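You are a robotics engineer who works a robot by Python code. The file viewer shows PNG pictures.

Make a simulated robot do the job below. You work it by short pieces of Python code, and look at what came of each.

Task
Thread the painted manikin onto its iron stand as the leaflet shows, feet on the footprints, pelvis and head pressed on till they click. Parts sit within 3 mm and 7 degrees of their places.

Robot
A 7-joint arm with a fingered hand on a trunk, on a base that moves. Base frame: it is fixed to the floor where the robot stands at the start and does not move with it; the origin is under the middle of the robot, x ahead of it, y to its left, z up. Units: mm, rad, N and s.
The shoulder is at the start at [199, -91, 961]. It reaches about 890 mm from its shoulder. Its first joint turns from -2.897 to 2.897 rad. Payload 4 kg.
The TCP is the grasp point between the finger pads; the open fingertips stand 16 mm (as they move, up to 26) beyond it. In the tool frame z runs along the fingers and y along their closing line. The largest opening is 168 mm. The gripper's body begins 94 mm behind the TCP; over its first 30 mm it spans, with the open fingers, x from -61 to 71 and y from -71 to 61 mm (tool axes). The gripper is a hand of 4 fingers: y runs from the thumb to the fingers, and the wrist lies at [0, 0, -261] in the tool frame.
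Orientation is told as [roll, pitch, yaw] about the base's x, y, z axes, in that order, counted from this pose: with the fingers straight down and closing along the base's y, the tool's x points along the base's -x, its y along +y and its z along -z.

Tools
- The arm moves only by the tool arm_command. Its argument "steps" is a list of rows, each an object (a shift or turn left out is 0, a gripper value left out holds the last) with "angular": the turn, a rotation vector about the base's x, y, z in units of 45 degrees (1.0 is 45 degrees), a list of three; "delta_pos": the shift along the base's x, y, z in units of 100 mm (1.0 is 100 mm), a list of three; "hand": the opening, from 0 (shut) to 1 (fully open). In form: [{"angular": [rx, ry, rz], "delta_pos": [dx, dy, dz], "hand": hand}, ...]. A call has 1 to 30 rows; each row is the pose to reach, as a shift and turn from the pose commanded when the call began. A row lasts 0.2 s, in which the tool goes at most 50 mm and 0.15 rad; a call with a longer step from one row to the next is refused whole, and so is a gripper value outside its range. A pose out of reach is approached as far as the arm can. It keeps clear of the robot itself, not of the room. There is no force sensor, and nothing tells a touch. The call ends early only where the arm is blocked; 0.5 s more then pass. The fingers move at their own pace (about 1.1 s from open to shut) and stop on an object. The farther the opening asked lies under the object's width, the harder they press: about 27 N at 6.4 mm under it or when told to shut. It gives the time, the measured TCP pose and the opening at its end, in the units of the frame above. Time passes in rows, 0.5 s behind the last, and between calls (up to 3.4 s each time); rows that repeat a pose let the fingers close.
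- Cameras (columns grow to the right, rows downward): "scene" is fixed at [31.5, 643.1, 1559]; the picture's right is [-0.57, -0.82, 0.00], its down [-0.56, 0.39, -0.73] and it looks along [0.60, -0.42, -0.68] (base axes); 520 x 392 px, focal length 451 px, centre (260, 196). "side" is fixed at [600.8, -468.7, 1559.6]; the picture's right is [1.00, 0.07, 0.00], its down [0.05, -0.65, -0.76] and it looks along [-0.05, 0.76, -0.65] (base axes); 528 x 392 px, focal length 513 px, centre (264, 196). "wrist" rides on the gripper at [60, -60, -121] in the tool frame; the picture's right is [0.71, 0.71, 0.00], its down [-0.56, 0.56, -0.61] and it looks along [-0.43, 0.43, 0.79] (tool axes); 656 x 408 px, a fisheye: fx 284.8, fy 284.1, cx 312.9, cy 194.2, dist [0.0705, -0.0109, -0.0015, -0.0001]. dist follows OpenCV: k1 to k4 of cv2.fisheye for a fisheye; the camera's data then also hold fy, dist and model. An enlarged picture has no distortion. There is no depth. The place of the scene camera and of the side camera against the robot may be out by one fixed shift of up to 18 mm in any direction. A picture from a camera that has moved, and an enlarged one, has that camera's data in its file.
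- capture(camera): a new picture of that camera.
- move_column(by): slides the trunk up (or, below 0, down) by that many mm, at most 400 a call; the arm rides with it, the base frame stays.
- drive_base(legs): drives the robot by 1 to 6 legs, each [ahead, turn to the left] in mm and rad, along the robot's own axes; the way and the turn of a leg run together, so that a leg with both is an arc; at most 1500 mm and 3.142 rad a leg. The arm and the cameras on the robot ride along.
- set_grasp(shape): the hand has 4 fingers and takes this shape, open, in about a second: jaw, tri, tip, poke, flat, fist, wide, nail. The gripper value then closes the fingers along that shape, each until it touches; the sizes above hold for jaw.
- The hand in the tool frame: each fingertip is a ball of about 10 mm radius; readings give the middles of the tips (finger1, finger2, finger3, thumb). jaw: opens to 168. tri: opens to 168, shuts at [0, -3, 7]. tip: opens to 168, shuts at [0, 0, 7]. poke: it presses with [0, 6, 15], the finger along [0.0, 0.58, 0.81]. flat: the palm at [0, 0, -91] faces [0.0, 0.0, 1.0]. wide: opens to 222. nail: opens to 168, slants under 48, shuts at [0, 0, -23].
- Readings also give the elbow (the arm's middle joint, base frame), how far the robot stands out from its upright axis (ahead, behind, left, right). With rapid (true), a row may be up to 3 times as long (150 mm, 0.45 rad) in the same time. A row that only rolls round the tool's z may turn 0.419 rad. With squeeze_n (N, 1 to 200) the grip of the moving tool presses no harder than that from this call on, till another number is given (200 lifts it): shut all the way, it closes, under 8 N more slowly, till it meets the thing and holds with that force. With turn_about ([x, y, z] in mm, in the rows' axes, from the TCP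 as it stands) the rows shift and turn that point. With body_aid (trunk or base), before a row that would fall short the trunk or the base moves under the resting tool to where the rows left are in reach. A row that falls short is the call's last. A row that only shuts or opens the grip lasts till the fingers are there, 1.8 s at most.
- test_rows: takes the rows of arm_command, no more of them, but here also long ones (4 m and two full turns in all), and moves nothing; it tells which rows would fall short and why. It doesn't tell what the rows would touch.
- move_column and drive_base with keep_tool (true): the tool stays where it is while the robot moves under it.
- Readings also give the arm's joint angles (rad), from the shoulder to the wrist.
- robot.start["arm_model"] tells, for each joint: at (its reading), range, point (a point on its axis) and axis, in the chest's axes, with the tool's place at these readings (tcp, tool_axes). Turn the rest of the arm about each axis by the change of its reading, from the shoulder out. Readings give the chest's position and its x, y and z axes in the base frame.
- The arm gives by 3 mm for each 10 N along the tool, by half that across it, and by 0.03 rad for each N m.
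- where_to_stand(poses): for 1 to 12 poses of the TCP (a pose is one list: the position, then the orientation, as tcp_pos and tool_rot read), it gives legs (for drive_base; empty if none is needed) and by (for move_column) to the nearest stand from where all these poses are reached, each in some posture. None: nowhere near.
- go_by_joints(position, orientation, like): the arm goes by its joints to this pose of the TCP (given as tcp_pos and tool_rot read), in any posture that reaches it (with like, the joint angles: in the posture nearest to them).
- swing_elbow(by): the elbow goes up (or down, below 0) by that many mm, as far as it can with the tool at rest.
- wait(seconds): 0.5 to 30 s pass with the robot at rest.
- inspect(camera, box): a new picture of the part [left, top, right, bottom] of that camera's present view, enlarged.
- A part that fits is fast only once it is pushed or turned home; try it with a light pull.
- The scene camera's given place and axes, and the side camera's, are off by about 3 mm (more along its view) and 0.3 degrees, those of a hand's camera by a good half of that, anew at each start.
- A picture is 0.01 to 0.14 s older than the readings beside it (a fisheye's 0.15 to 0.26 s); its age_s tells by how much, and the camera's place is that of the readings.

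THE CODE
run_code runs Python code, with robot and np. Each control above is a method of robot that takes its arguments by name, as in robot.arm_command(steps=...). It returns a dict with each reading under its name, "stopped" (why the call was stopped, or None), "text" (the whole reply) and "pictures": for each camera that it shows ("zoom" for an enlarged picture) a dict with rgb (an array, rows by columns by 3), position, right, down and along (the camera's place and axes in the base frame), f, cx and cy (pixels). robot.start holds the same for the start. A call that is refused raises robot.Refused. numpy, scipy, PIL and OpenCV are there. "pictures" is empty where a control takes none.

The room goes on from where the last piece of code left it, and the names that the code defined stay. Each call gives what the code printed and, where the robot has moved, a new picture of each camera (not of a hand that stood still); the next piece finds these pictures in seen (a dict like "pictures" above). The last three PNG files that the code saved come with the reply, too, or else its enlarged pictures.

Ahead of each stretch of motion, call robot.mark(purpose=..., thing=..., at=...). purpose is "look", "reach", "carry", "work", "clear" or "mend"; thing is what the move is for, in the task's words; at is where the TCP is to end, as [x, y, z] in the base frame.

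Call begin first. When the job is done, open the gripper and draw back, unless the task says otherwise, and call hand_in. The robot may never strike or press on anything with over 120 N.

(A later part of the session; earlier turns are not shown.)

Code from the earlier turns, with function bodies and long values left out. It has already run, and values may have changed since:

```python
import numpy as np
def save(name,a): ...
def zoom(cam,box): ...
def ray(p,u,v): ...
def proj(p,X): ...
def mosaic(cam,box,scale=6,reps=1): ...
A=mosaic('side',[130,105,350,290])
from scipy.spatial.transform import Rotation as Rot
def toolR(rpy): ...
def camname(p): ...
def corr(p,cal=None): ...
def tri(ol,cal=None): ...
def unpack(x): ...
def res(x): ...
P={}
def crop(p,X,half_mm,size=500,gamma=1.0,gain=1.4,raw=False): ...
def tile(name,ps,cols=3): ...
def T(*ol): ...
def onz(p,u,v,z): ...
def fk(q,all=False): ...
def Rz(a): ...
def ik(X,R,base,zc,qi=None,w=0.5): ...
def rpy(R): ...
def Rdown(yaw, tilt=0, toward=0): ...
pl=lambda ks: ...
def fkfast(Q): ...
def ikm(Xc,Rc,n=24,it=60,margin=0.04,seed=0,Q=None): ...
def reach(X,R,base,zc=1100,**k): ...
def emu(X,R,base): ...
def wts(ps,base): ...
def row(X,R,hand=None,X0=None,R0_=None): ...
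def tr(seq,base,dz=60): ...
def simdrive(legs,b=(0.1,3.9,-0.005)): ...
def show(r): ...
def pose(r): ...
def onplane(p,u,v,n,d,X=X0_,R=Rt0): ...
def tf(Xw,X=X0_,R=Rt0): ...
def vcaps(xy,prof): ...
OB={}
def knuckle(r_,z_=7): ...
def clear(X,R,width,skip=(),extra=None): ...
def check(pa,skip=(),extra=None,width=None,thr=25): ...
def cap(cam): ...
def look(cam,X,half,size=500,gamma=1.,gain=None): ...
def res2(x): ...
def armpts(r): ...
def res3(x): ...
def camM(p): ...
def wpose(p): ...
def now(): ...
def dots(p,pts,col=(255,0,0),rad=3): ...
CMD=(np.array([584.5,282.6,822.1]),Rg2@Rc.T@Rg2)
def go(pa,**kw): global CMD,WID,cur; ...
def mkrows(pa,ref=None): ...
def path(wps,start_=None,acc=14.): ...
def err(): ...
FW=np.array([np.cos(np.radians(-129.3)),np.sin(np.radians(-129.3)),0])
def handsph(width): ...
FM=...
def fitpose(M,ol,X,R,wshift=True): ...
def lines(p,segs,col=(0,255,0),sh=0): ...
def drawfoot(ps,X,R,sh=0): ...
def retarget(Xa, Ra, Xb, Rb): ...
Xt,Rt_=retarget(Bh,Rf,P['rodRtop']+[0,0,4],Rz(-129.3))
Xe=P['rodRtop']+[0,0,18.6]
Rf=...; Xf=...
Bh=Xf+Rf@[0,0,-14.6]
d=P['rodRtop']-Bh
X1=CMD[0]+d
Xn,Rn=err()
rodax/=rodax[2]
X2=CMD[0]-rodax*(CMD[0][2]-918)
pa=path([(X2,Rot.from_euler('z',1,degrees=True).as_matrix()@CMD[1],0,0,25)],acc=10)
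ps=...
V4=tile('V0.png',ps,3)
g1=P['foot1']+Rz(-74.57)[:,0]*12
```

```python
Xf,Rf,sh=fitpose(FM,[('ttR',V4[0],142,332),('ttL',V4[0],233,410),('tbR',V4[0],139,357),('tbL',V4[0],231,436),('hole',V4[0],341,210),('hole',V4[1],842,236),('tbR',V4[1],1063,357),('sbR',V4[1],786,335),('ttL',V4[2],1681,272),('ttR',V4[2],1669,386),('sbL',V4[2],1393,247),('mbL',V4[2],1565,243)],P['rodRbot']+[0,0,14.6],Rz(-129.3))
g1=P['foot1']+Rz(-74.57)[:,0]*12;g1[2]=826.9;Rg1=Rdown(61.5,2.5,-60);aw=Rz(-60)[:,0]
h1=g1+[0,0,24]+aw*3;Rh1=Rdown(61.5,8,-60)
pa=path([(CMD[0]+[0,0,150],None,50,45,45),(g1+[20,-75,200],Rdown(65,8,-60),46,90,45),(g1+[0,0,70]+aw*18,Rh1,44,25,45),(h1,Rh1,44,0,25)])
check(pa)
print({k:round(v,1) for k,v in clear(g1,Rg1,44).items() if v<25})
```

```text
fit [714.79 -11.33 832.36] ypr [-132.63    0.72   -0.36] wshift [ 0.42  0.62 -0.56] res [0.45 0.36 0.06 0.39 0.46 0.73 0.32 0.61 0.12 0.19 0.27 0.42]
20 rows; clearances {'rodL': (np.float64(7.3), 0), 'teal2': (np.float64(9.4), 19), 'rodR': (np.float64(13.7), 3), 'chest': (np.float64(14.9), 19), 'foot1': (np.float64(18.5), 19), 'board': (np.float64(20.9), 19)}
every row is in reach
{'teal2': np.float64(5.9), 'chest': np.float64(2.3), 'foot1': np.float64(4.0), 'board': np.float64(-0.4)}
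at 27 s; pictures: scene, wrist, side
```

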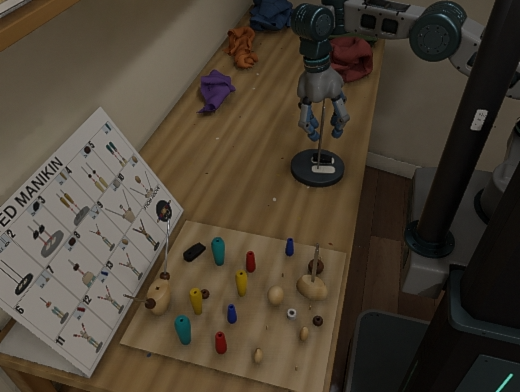

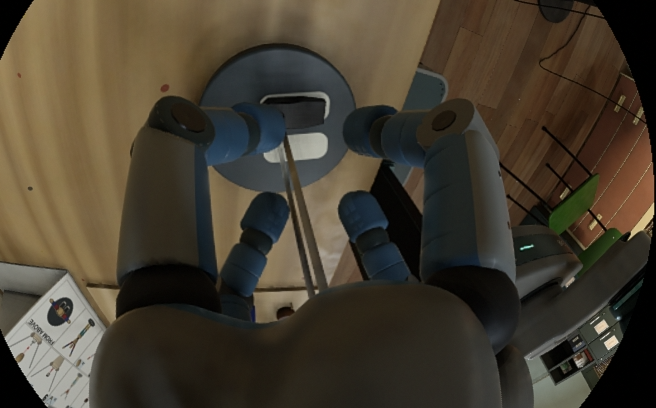

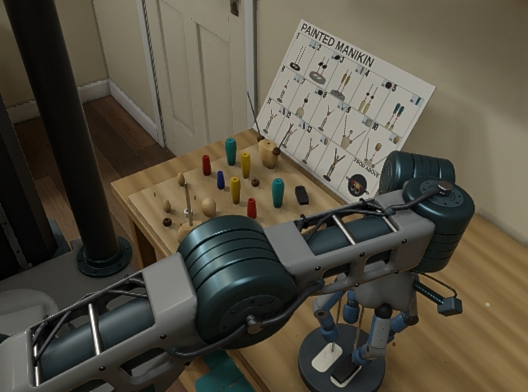

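```python
robot.mark(purpose='reach',thing='foot',at=[float(v) for v in g1])
go(pa);Xn,Rn=err()
ps=[look('side',Xn+[0,0,50],110,600,gamma=.8),look('scene',Xn+[0,0,50],110,600,gamma=.8),look('wrist',P['foot1'],55,600,gamma=.7)]
drawfoot(ps,P['foot1'],Rz(-74.57));V4=tile('V0.png',ps,3)
```

```text
t 31.0 tcp [630.4 402.7 851.1] err [-0.1  -0.03  0.2 ] [0.31 0.07 0.07] w 44.3 [[31.6, -0.3, 5.3], [-0.4, 31.0, 6.2], [-31.1, 0.0, 6.5], [-0.3, -31.7, 6.4]] q [-1.168, -0.782, 0.949, 1.173, -0.208, 0.935, -1.417] zc 1104.6
settled [629.35 400.7  851.68] err [-1.15 -2.03  0.78] [ 0.15 -0.03  0.04]
at 31 s; pictures: scene, wrist, side, V0.png
```

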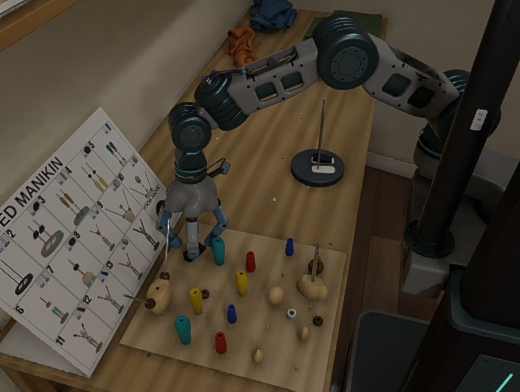

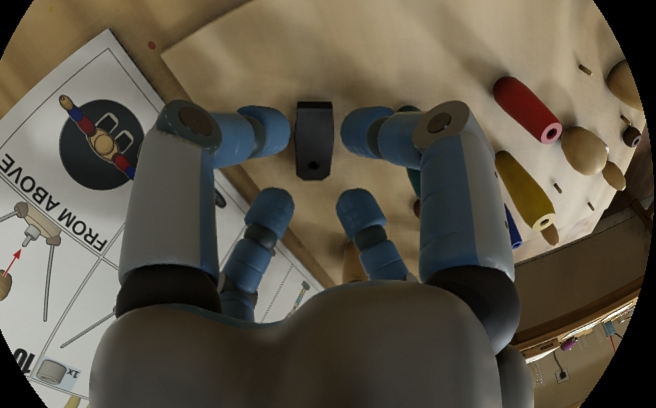

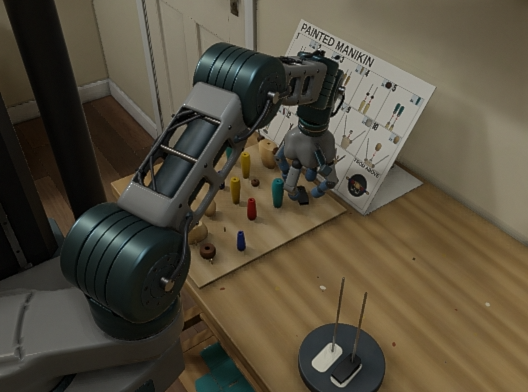

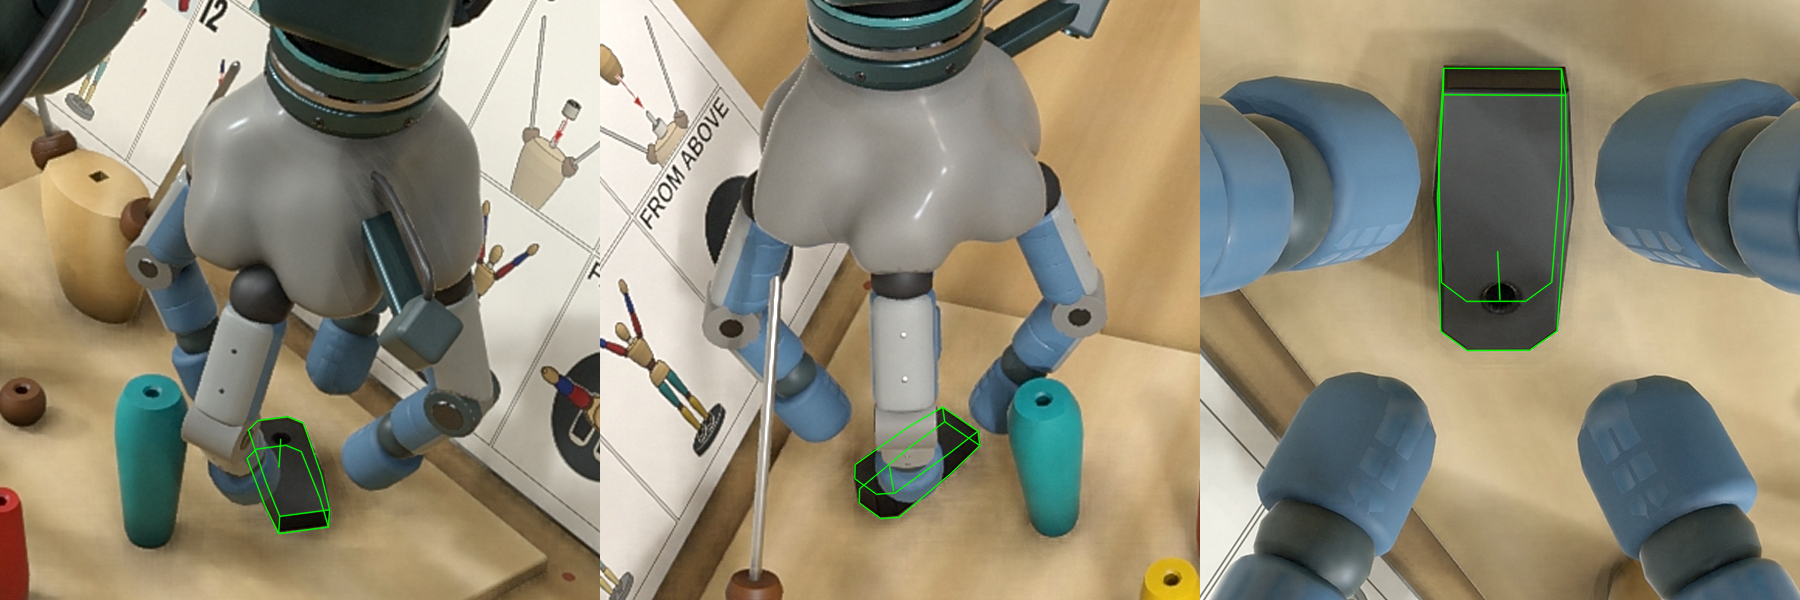

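```python
CT=np.array([60,-60,-121.])
g1[2]=827.0;g1[1]+=0.6
pa=path([(g1+[0,0,8],Rdown(61.5,4.5,-60),44,4,8),(g1,Rg1,44,0,6)],acc=8)
check(pa)
go(pa+[(g1,Rg1,44),(g1,Rg1,28)],squeeze_n=8);Xn,Rn=err()
ps=[look('side',Xn,50,600,gamma=.7),look('scene',Xn,50,600,gamma=.7),look('wrist',P['foot1']+Rz(-74.6)[:,0]*12,40,600,gamma=.7)]
drawfoot(ps,P['foot1'],Rz(-74.57));V4=tile('V0.png',ps,3)
```

```text
5 rows; clearances {'board': (np.float64(-0.3), 4), 'chest': (np.float64(1.7), 4), 'foot1': (np.float64(4.3), 4), 'teal2': (np.float64(5.6), 4)}
every row is in reach
t 33.2 tcp [628.4 406.7 827.8] err [-0.6   0.77  0.8 ] [-0.01  0.19  0.12] w 35.8 [[25.8, 0.0, 6.4], [0.4, 26.5, 6.8], [-23.9, 0.0, 6.4], [-0.5, -25.3, 5.8]] q [-1.239, -0.761, 1.025, 1.107, -0.072, 0.986, -1.477] zc 1104.6
settled [628.01 405.11 827.99] err [-0.99 -0.82  0.99] [0.06 0.18 0.15]
at 33 s; pictures: scene, wrist, side, V0.png
```

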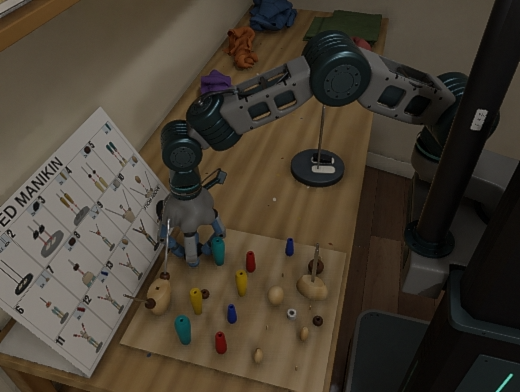

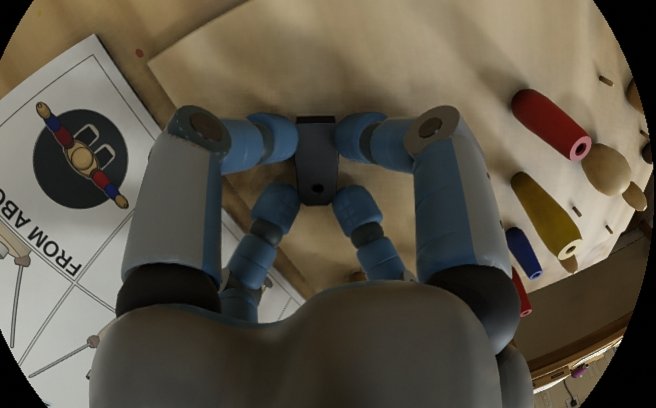

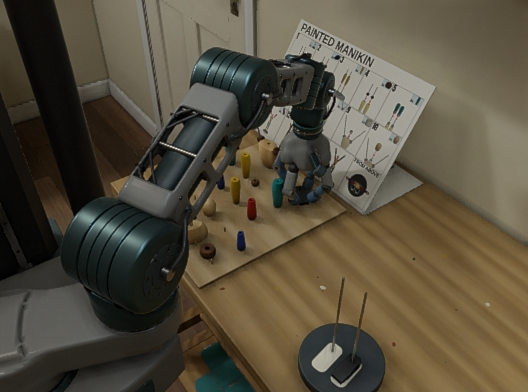

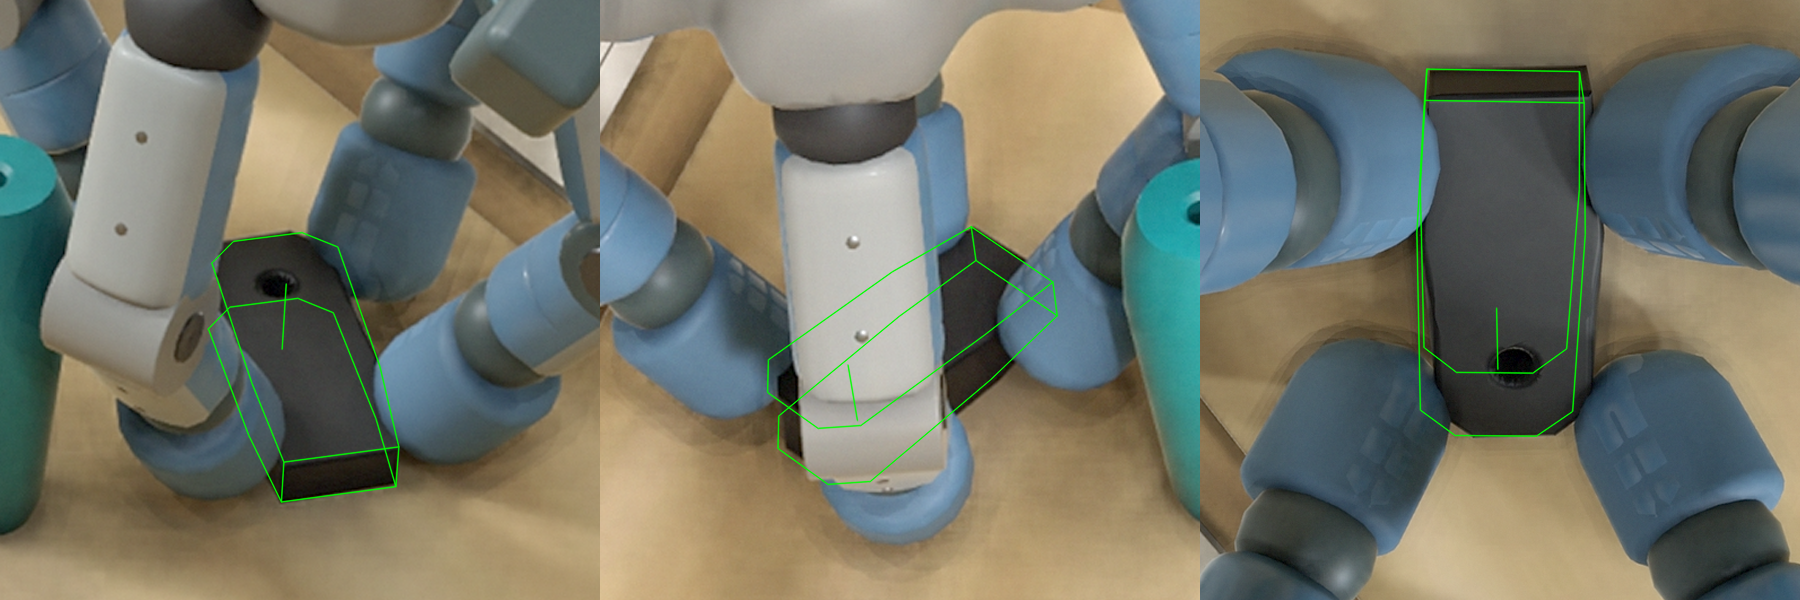

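```python
del OB['foot1']
Rfoot_in=Rg1.T@Rz(-74.57);Xfoot_in=Rg1.T@(P['foot1']-[0,0,14.6]-g1-[-0.6,0,0.8])
Rp=Rz(-129.3)@Rfoot_in.T;h=P['rodLtop']+[0,0,7]-Rp@Xfoot_in
pa=path([(g1+[0,0,15]+aw*1,Rdown(61.5,6,-60),28,0,7),(g1+[0,0,70]+aw*18,Rdown(61.5,9,-60),28,30,45),(g1+[25,-90,215],Rdown(50,6,-70),28,90,45),(h+[0,0,30],Rp,28,28,45),(h,Rp,28,0,15)])
if check(pa,width=34):
    robot.mark(purpose='carry',thing='foot',at=[float(v) for v in h-[0,0,110]])
    go(pa);Xn,Rn=err()
    Xe=P['rodLtop']+[0,0,21.6]
    ps=[look('side',Xn+[0,0,-15],40,600,gamma=.6),look('scene',Xn+[0,0,-15],40,600,gamma=.6),look('wrist',Xn+[0,0,-15],35,600,gamma=.6)]
    V4=tile('V0.png',ps,3)
    drawfoot(ps,Xe,Rz(-129.3));V5=tile('V.png',ps,3)
```

```text
20 rows; clearances {'board': (np.float64(3.8), 0), 'chest': (np.float64(4.9), 0), 'teal2': (np.float64(6.3), 0), 'rodR': (np.float64(16.9), 19), 'rodL': (np.float64(17.6), 19)}
every row is in reach
t 37.6 tcp [ 677.7    4.9 1028.8] err [ 0.49  0.9  -0.06] [0.03 0.16 0.3 ] w 27.9 [[22.8, 0.2, 7.3], [-0.2, 22.5, 7.3], [-23.9, 0.0, 6.4], [-0.7, -23.4, 6.2]] q [-0.501, -0.955, 0.0, 1.967, -0.063, 1.141, -1.072] zc 1104.6
settled [ 676.89    4.38 1029.01] err [-0.33  0.37  0.15] [-0.1   0.29  0.33]
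at 38 s; pictures: scene, wrist, side, V0.png, V.png
```

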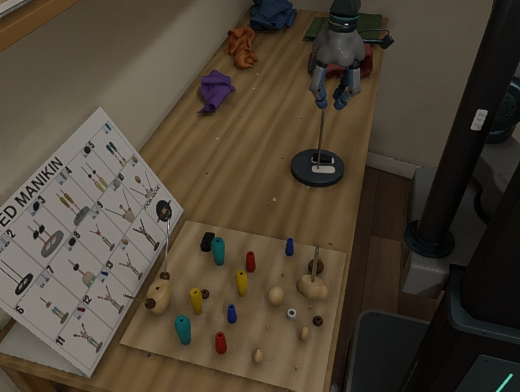

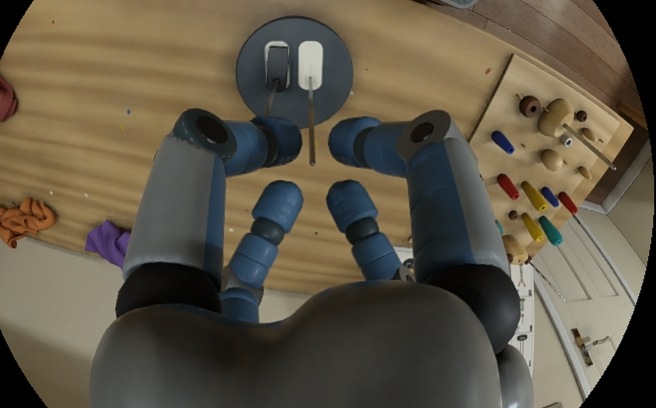

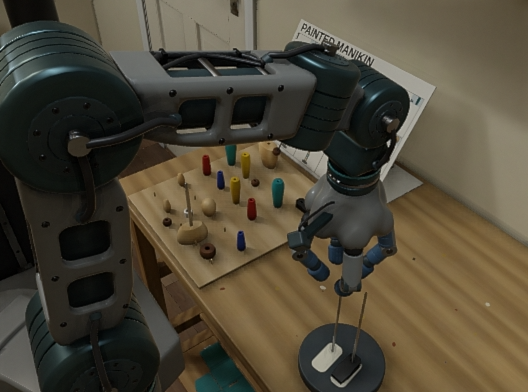

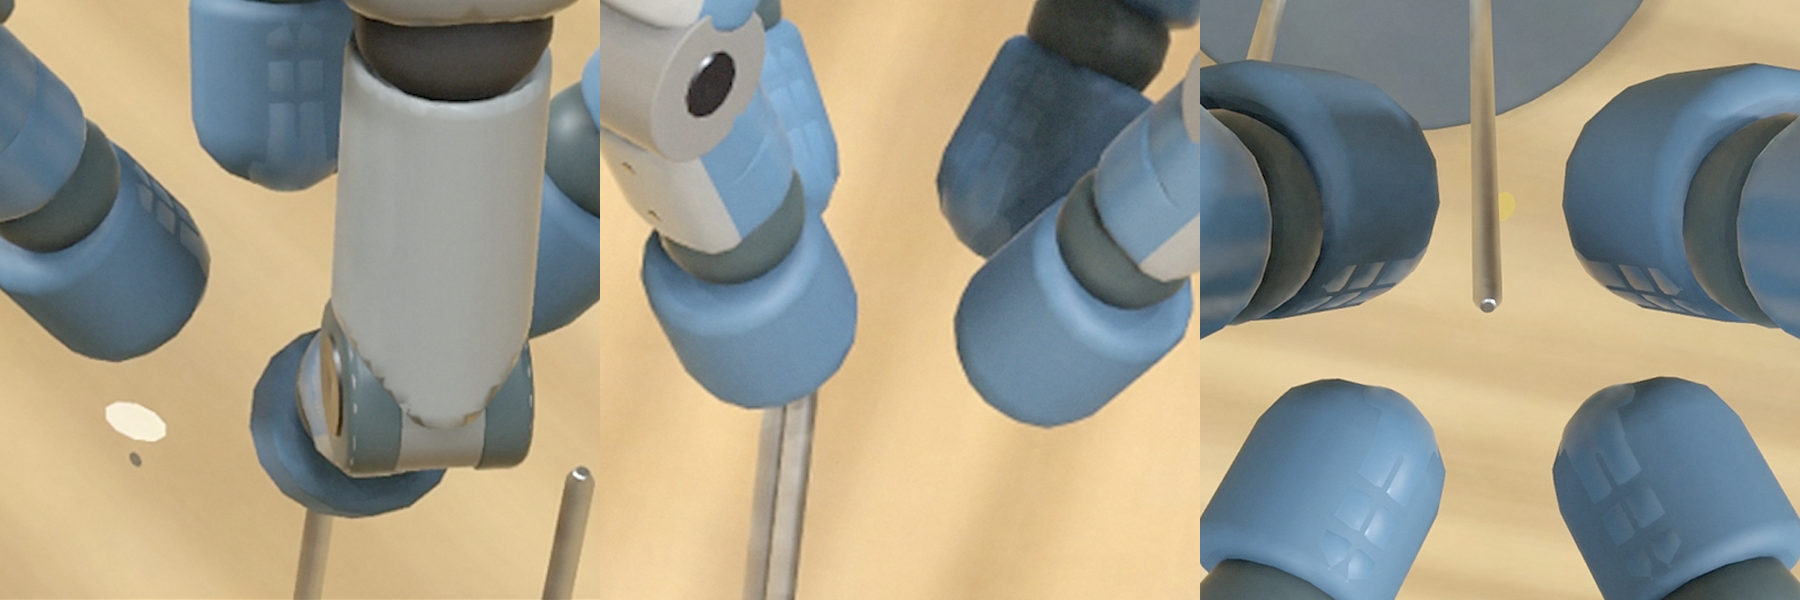

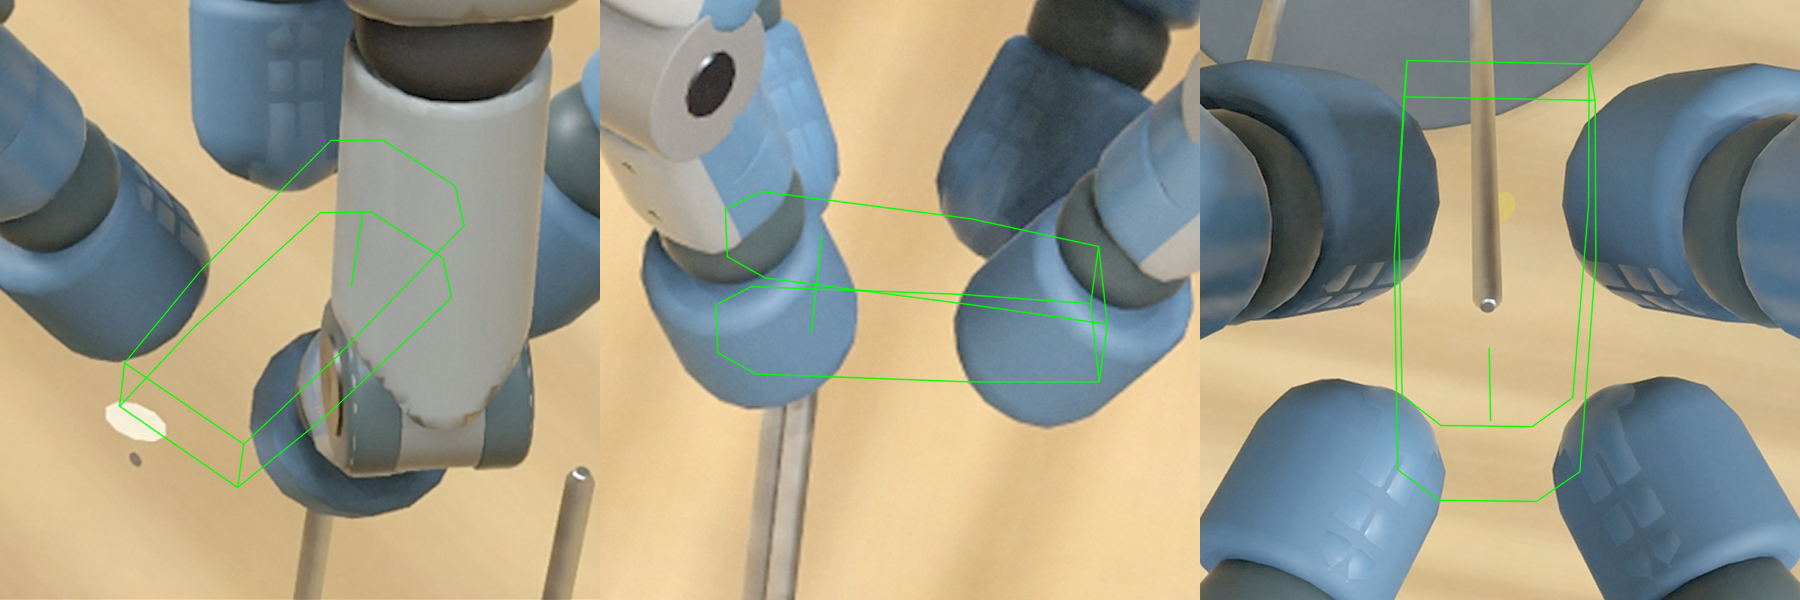

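```python
c_=onz(seen['scene'],208,241,815);print(c_)
ps=[look('scene',c_,55,700,gamma=.55),look('side',c_,55,700,gamma=.55)]
V4=tile('V0.png',ps,2)
```

```text
[638.07 365.53 815.  ]
at 38 s; pictures: V0.png
```

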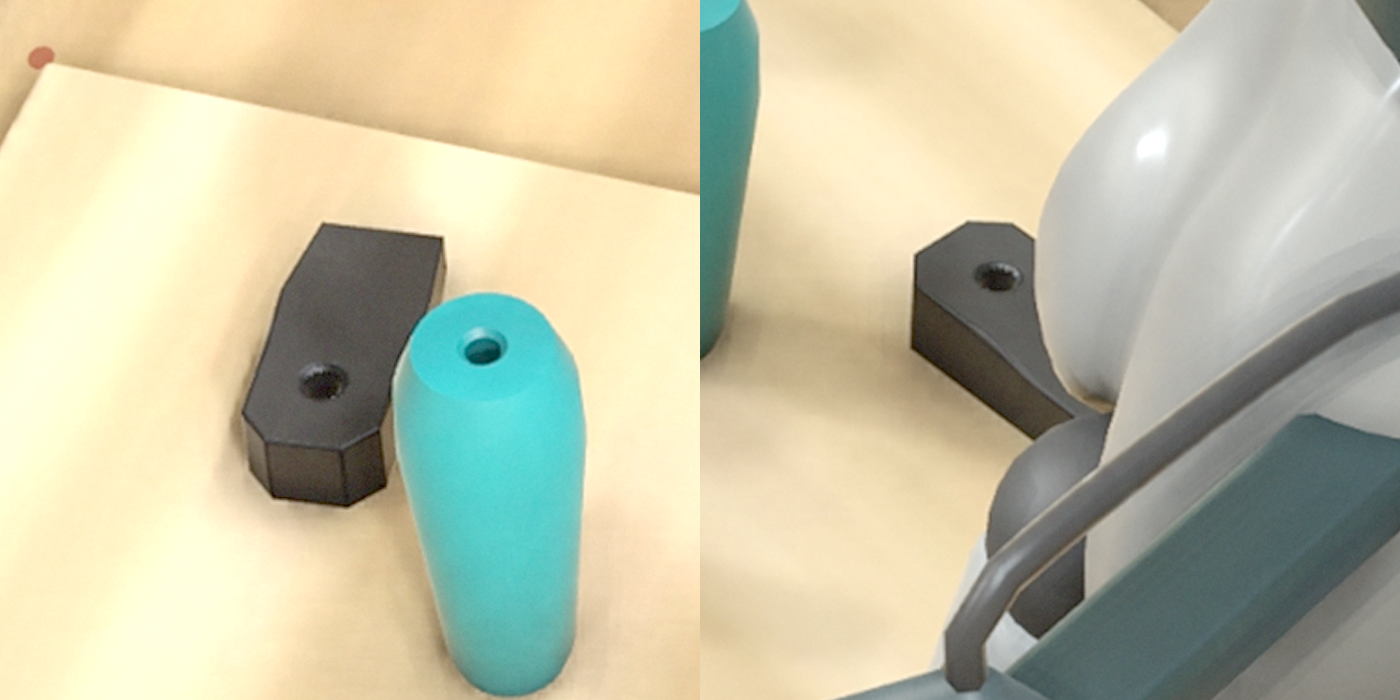

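```python
Xf1,Rf1,_=fitpose(FM,[('hole',V4[0],323,381),('ttL',V4[0],324,224),('ttR',V4[0],443,237),('hL',V4[0],266,444),('hR',V4[0],341,449),('hbL',V4[0],272,498),('hbR',V4[0],347,505),('sL',V4[0],243,413),('hole',V4[1],997,276),('sR',V4[1],915,289),('hR',V4[1],916,254),('sbR',V4[1],912,348),('hL',V4[1],967,221)],c_,Rz(-40))
hd1=Rot.from_matrix(Rf1).as_euler('ZYX',degrees=True)[0]
print(T((V4[0],483,346),(A,888,457))-P['teal2'])
g1=Xf1+Rz(hd1)[:,0]*17;g1[2]=826
OB['peg7']=vcaps(P['foot1'],[(0,11,2)])
h1=np.array([g1[0]+10,g1[1]-60,1010]);Rg1=Rdown(hd1)
pa=path([(CMD[0]+[0,25,25],None,28,20,45),(h1,Rg1,60,0,45)])
if check(pa):
    robot.mark(purpose='mend',thing='foot',at=[float(v) for v in g1])
    go(pa);cur=robot.set_grasp(shape='nail');WID=168.;print(cur['text'])
```

```text
fit [629.4  374.77 821.61] ypr [-43.96   0.19   0.78] wshift [-0. -0.  0.] res [0.18 0.33 0.09 0.84 0.11 0.34 0.78 0.44 0.21 0.76 0.27 0.77 0.21]
[ 0.02 -0.01  0.13]
12 rows; clearances {'rodL': (np.float64(19.5), 0), 'rodR': (np.float64(24.5), 0)}
every row is in reach
t 40.5 tcp [ 650.3  301.2 1009.4] err [-1.34 -1.77 -0.6 ] [ 0.09 -0.4  -0.04] w 59.1 [[38.4, -0.3, 6.9], [0.0, 39.5, 7.4], [-40.3, -0.2, 7.3], [0.4, -39.2, 6.9]] q [-1.171, -0.737, 0.475, 1.4, 0.017, 1.264, 0.195] zc 1104.6
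time_s: 41.4
tcp_pos: [650.4, 301.1, 1009.4]
tool_rot: [0.007, -0.004, -0.766]
width: 166.5
shape: nail
fingertips: [[115.9, 0.0, -7.9], [-0.8, 91.0, 7.4], [-115.6, -0.5, -6.2], [-0.4, -92.0, 6.9]]
joint angles: [-1.169, -0.738, 0.473, 1.401, 0.016, 1.262, 0.194]
elbow: [499.6, 60.9, 1320.7]
trunk travel left (down, up): [-588.0, 2.0]
robot x, y, heading: [220.9, -67.3, -0.892]
stands out: [263.0, 262.0, 669.0, 267.0]
chest position: [220.4, -66.7, 1104.6]
chest axes: [[0.6273, -0.7788, 0.0], [0.7788, 0.6273, -0.0003], [0.0002, 0.0002, 1.0]]
at 41 s; pictures: scene, wrist, side
```

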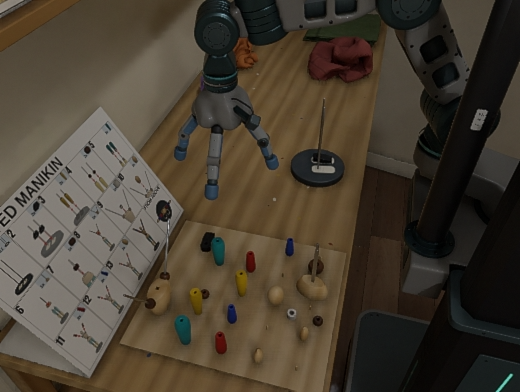

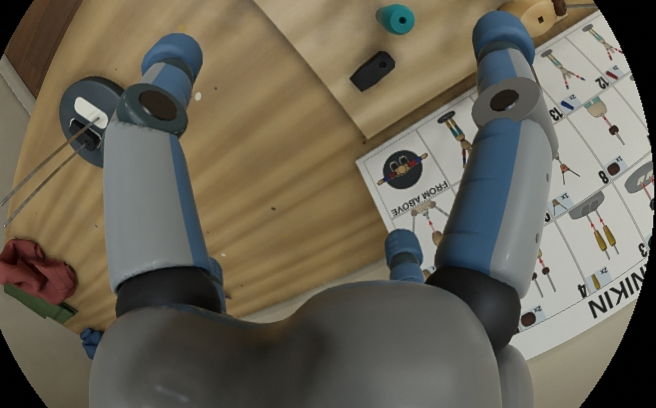

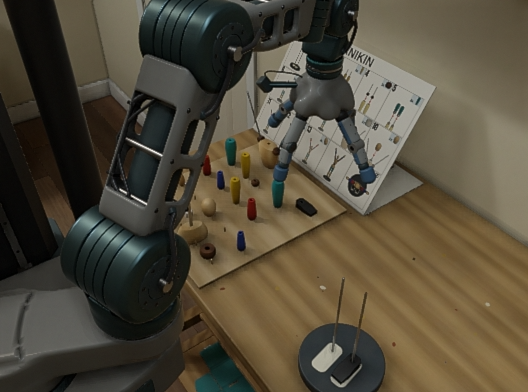

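```python
_handsph=handsph;SHAPE='nail'
def handsph(width):
    S=_handsph(width)
    if SHAPE=='jaw': return S
    S=np.delete(S,list(range(0,18))+list(range(36,54)),0)
    ex=[[sg*(46+74*s_),0,-91+84*s_,12.5] for sg in (1,-1) for s_ in np.linspace(0,1,18)]
    return np.vstack([S,ex])
h1=g1+[0,0,75]
pa=path([(g1+[3,-8,125],Rg1,32,40,40),(h1,Rg1,32,0,30)],start_=(CMD[0],CMD[1],100))
if check(pa):
    go(pa);Xn,Rn=err()
    ps=[look('side',Xn+[0,0,30],140,700,gamma=.7),look('scene',Xn+[0,0,30],140,700,gamma=.7),look('side',Xn+[0,0,15],45,700,gamma=.7),look('wrist',Xn+[0,0,15],55,700,gamma=.7)]
    for p in ps: dots(p,Xn+np.array(cur['fingertips'])@Rn.T)
    V4=tile('V0.png',ps,2)
```

```text
6 rows; clearances {}
every row is in reach
t 43.1 tcp [641.1 362.4 899.2] err [-0.54 -0.57 -1.8 ] [ 0.13 -0.44  0.07] w 61.0 [[124.1, 0.3, -13.1], [0.3, 39.9, -4.9], [-125.2, -0.2, -12.2], [0.4, -37.9, -9.0]] q [-1.262, -0.705, 0.756, 1.33, 0.01, 1.051, 0.26] zc 1104.6
settled [638.49 362.49 900.36] err [-3.15 -0.48 -0.64] [ 0.05 -0.31  0.1 ]
at 43 s; pictures: scene, wrist, side, V0.png
```

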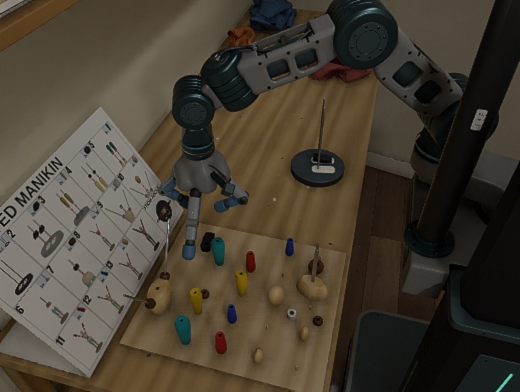

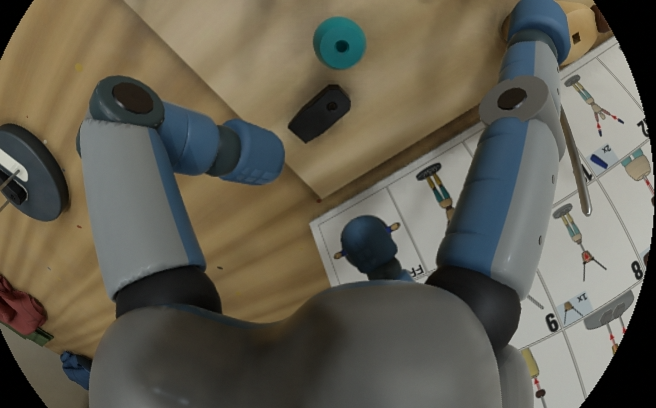

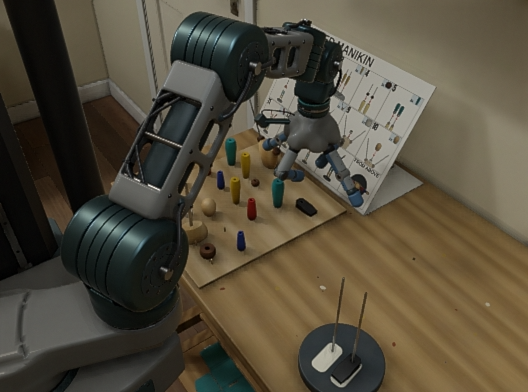

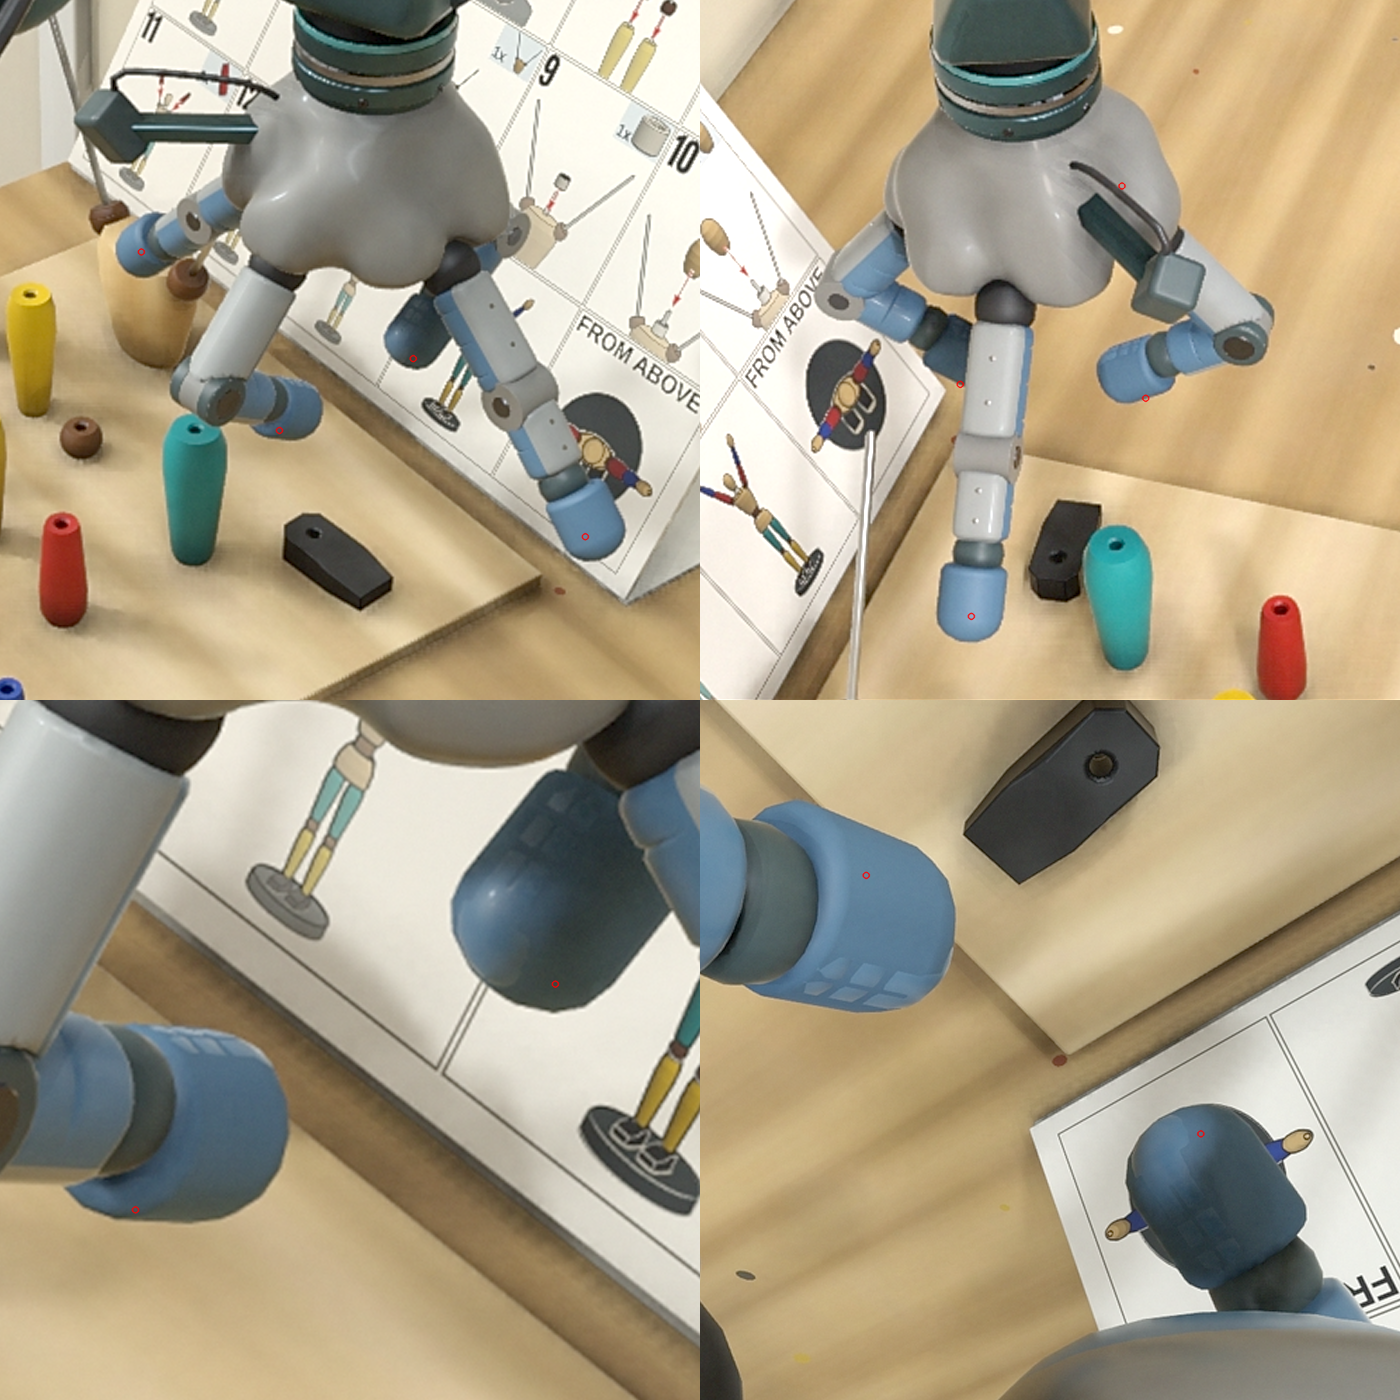

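```python
cur=robot.set_grasp(shape='tip');SHAPE='tip';WID=168.
def handsph(width):
    S=_handsph(width)
    if SHAPE=='jaw': return S
    S=np.delete(S,list(range(0,18))+list(range(36,54)),0)
    ex=[[sg*(46+78*s_),0,-91+78*s_,12.5] for sg in (1,-1) for s_ in np.linspace(0,1,18)]
    return np.vstack([S,ex])
Rg1=Rdown(hd1,7,hd1);g1=Xf1+Rz(hd1)[:,0]*16.3;g1[2]=826
h1=g1+[0,0,22]
pa=path([(h1+[0,0,35],Rg1,36,10,12),(h1,Rg1,36,0,15)],start_=(CMD[0],CMD[1],90))
print({k:round(v,1) for k,v in clear(g1,Rg1,36).items() if v<25})
if check(pa):
    go(pa);Xn,Rn=err()
    ps=[look('side',Xn+[0,0,-15],50,600,gamma=.7),look('scene',Xn+[0,0,-15],50,600,gamma=.7),look('wrist',Xn+[0,0,-25],50,600,gamma=.7)]
    for p in ps: dots(p,Xn+np.array(cur['fingertips'])@Rn.T)
    drawfoot(ps,Xf1,Rz(hd1))
    V4=tile('V0.png',ps,3)
```

```text
{'teal2': np.float64(24.2), 'board': np.float64(0.1)}
6 rows; clearances {'board': (np.float64(22.1), 5)}
every row is in reach
t 46.0 tcp [640.4 361.1 846.8] err [-0.74 -2.35 -1.2 ] [0.15 0.08 0.12] w 59.9 [[124.0, 0.0, -12.7], [-0.2, 42.0, 7.5], [-124.0, -0.3, -13.0], [-0.3, -38.6, 6.6]] q [-1.211, -0.667, 0.855, 1.363, -0.195, 0.89, 0.335] zc 1104.6
settled [639.73 361.79 848.46] err [-1.4  -1.66  0.46] [ 0.16 -0.03  0.12]
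at 46 s; pictures: scene, wrist, side, V0.png
```

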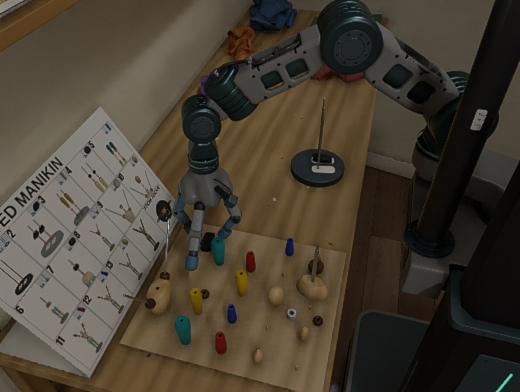

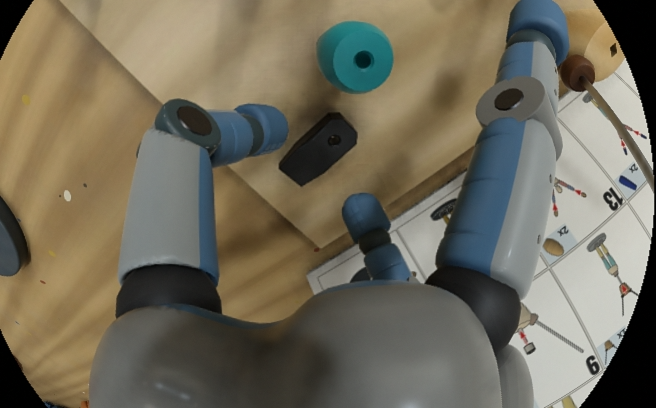

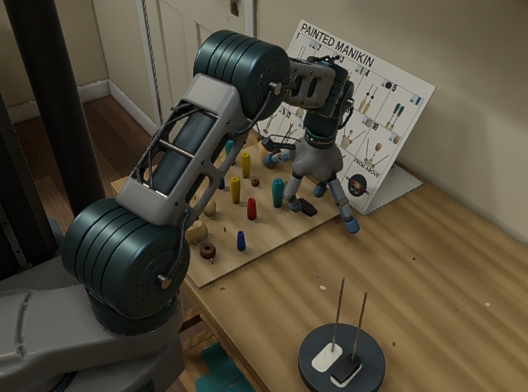

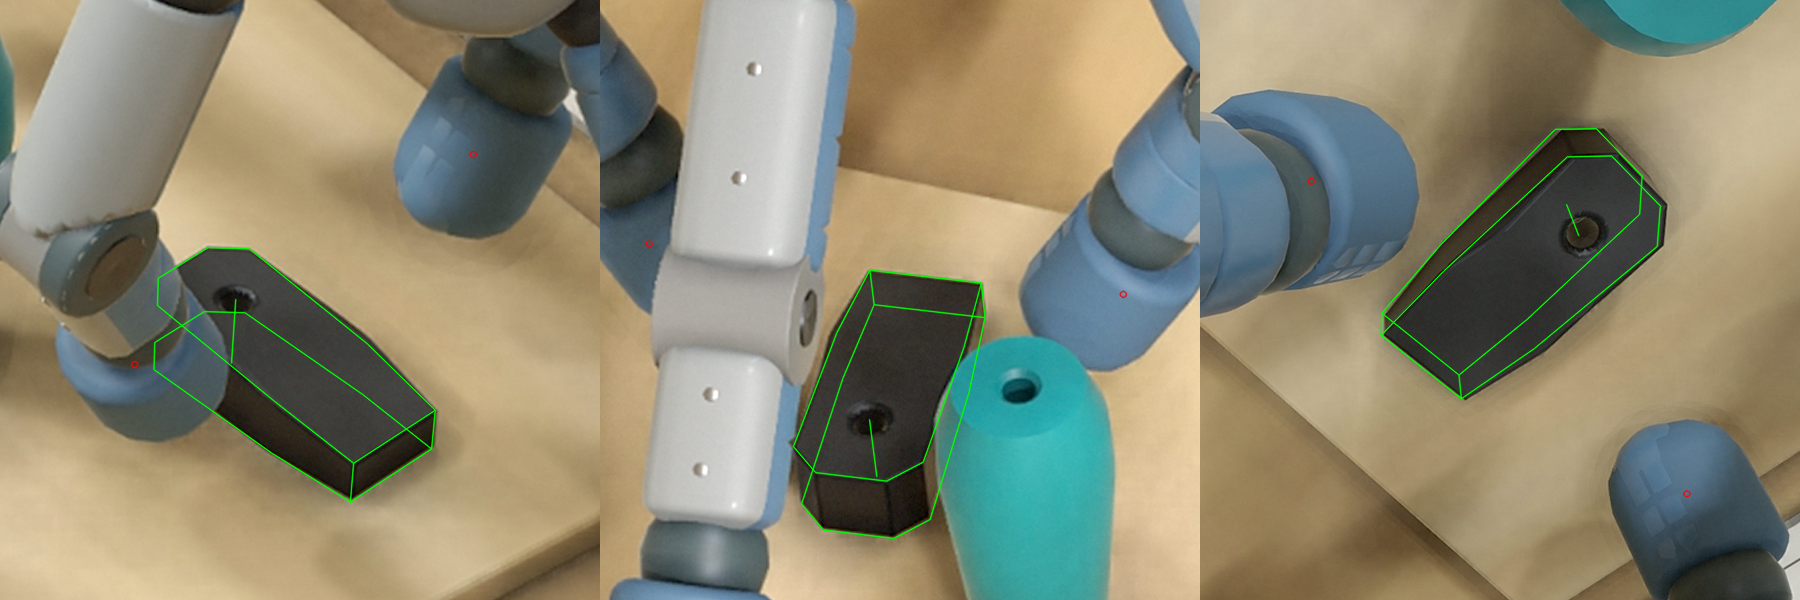

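```python
Xn,Rn=err()
ps=[look('side',Xn+[0,0,-15],50,600,gamma=.7),look('scene',Xn+[0,0,-15],50,600,gamma=.7),look('wrist',Xn+[0,0,-25],50,600,gamma=.7)]
for p in ps: dots(p,Xn+np.array([[0,27.6,7],[0,-27.6,7]])@Rn.T)
V4=tile('V0.png',ps,3)
print(robot.test_rows(steps=[{'delta_pos':[0,0,0]}])['text'])
```

```text
settled [639.76 362.   848.08] err [-1.37 -1.45  0.08] [ 0.17 -0.04  0.1 ]
every row is in reach
fingertips at the last pose, as now bent (base frame): [[553.0, 447.0, 875.0], [661.0, 386.0, 842.0], [730.0, 276.0, 846.0], [618.0, 341.0, 841.0]]
at 46 s; pictures: scene, wrist, side, V0.png
```

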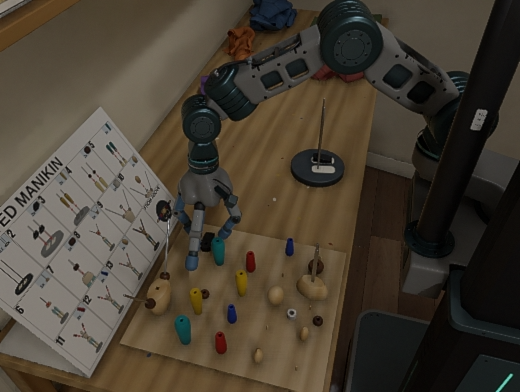

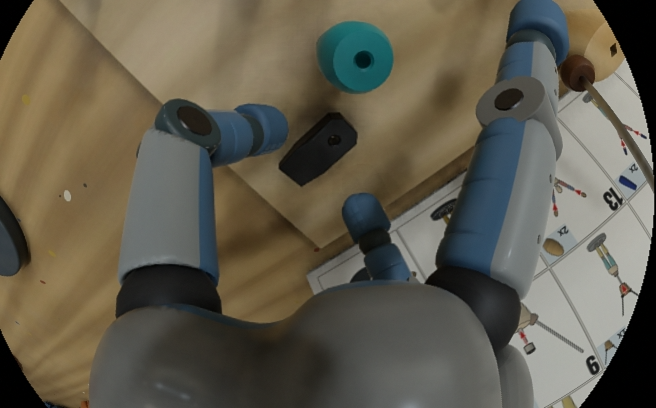

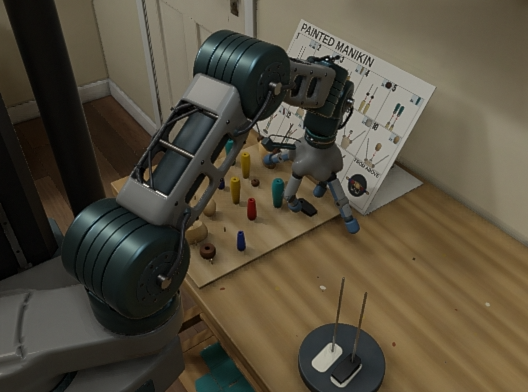

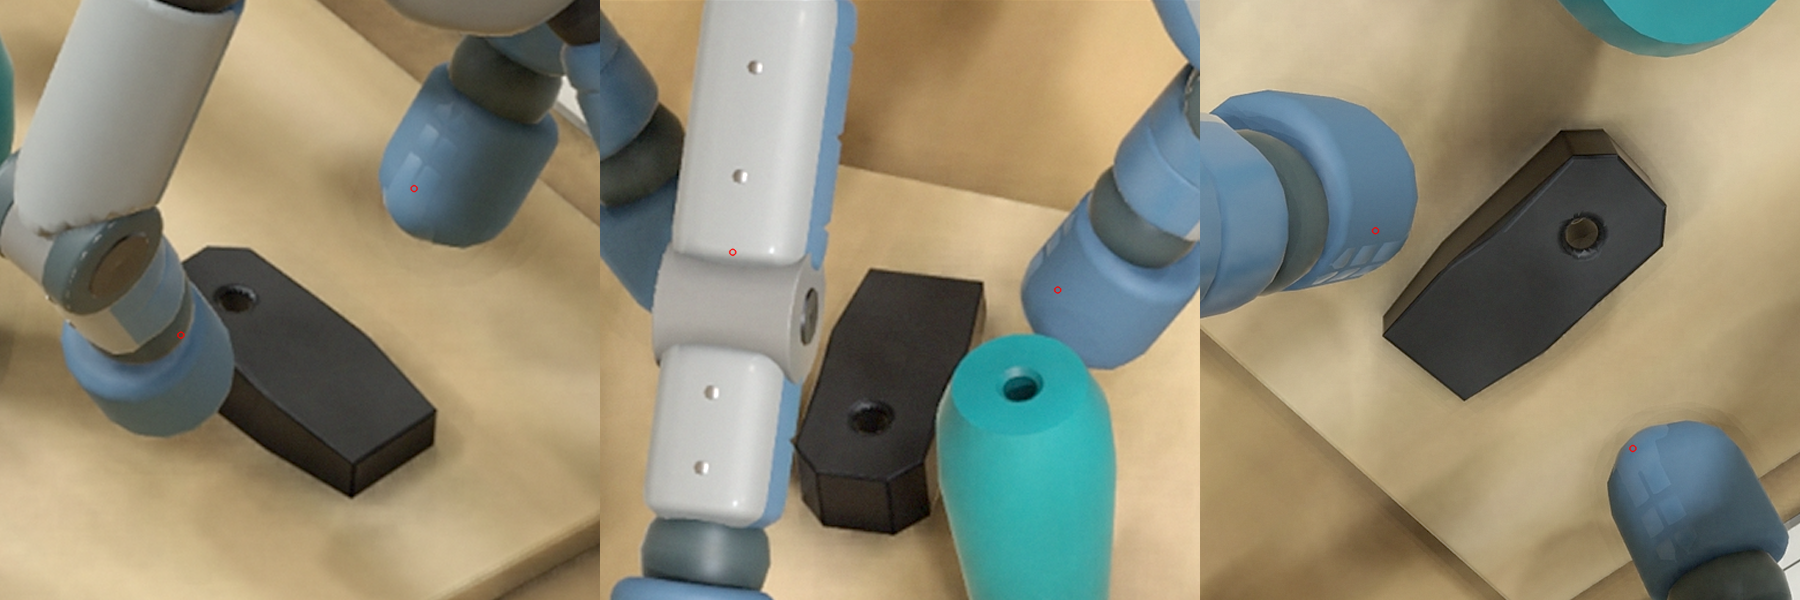

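```python
g1c=g1+[1.3,1.4,0.6]
pa=path([(g1c,Rg1,36,0,8)],acc=8)
robot.mark(purpose='mend',thing='foot',at=[float(v) for v in g1c])
go(pa+[(g1c,Rg1,0)],squeeze_n=5)
if 15<cur['width']<27:
    go([(g1c+[0,0,z],Rg1,0) for z in (3,10,18,26,30)])
Xn,Rn=err()
ps=[look('side',Xn+[0,0,-15],45,600,gamma=.6),look('scene',Xn+[0,0,-15],45,600,gamma=.6),look('wrist',Xn+[0,0,-15],40,600,gamma=.6)]
V4=tile('V0.png',ps,3)
```

```text
t 48.7 tcp [641.4 363.3 827. ] err [-1.04 -1.55  0.4 ] [ 0.16 -0.08 -0.01] w 21.7 [[117.7, 0.5, -7.3], [0.0, 19.4, 6.2], [-116.8, 0.2, -6.2], [0.5, -19.0, 6.3]] q [-1.22, -0.66, 0.906, 1.349, -0.187, 0.855, 0.325] zc 1104.6
t 50.2 tcp [640.5 365.1 856.1] err [-1.94  0.25 -0.5 ] [ 0.16 -0.08 -0.01] w 21.1 [[102.8, 0.1, 1.7], [0.0, 19.4, 6.2], [-102.3, -0.3, 2.7], [0.5, -19.0, 6.3]] q [-1.222, -0.656, 0.846, 1.344, -0.201, 0.916, 0.342] zc 1104.6
settled [641.12 365.25 857.17] err [-1.32  0.4   0.57] [0.14 0.03 0.05]
at 50 s; pictures: scene, wrist, side, V0.png
```

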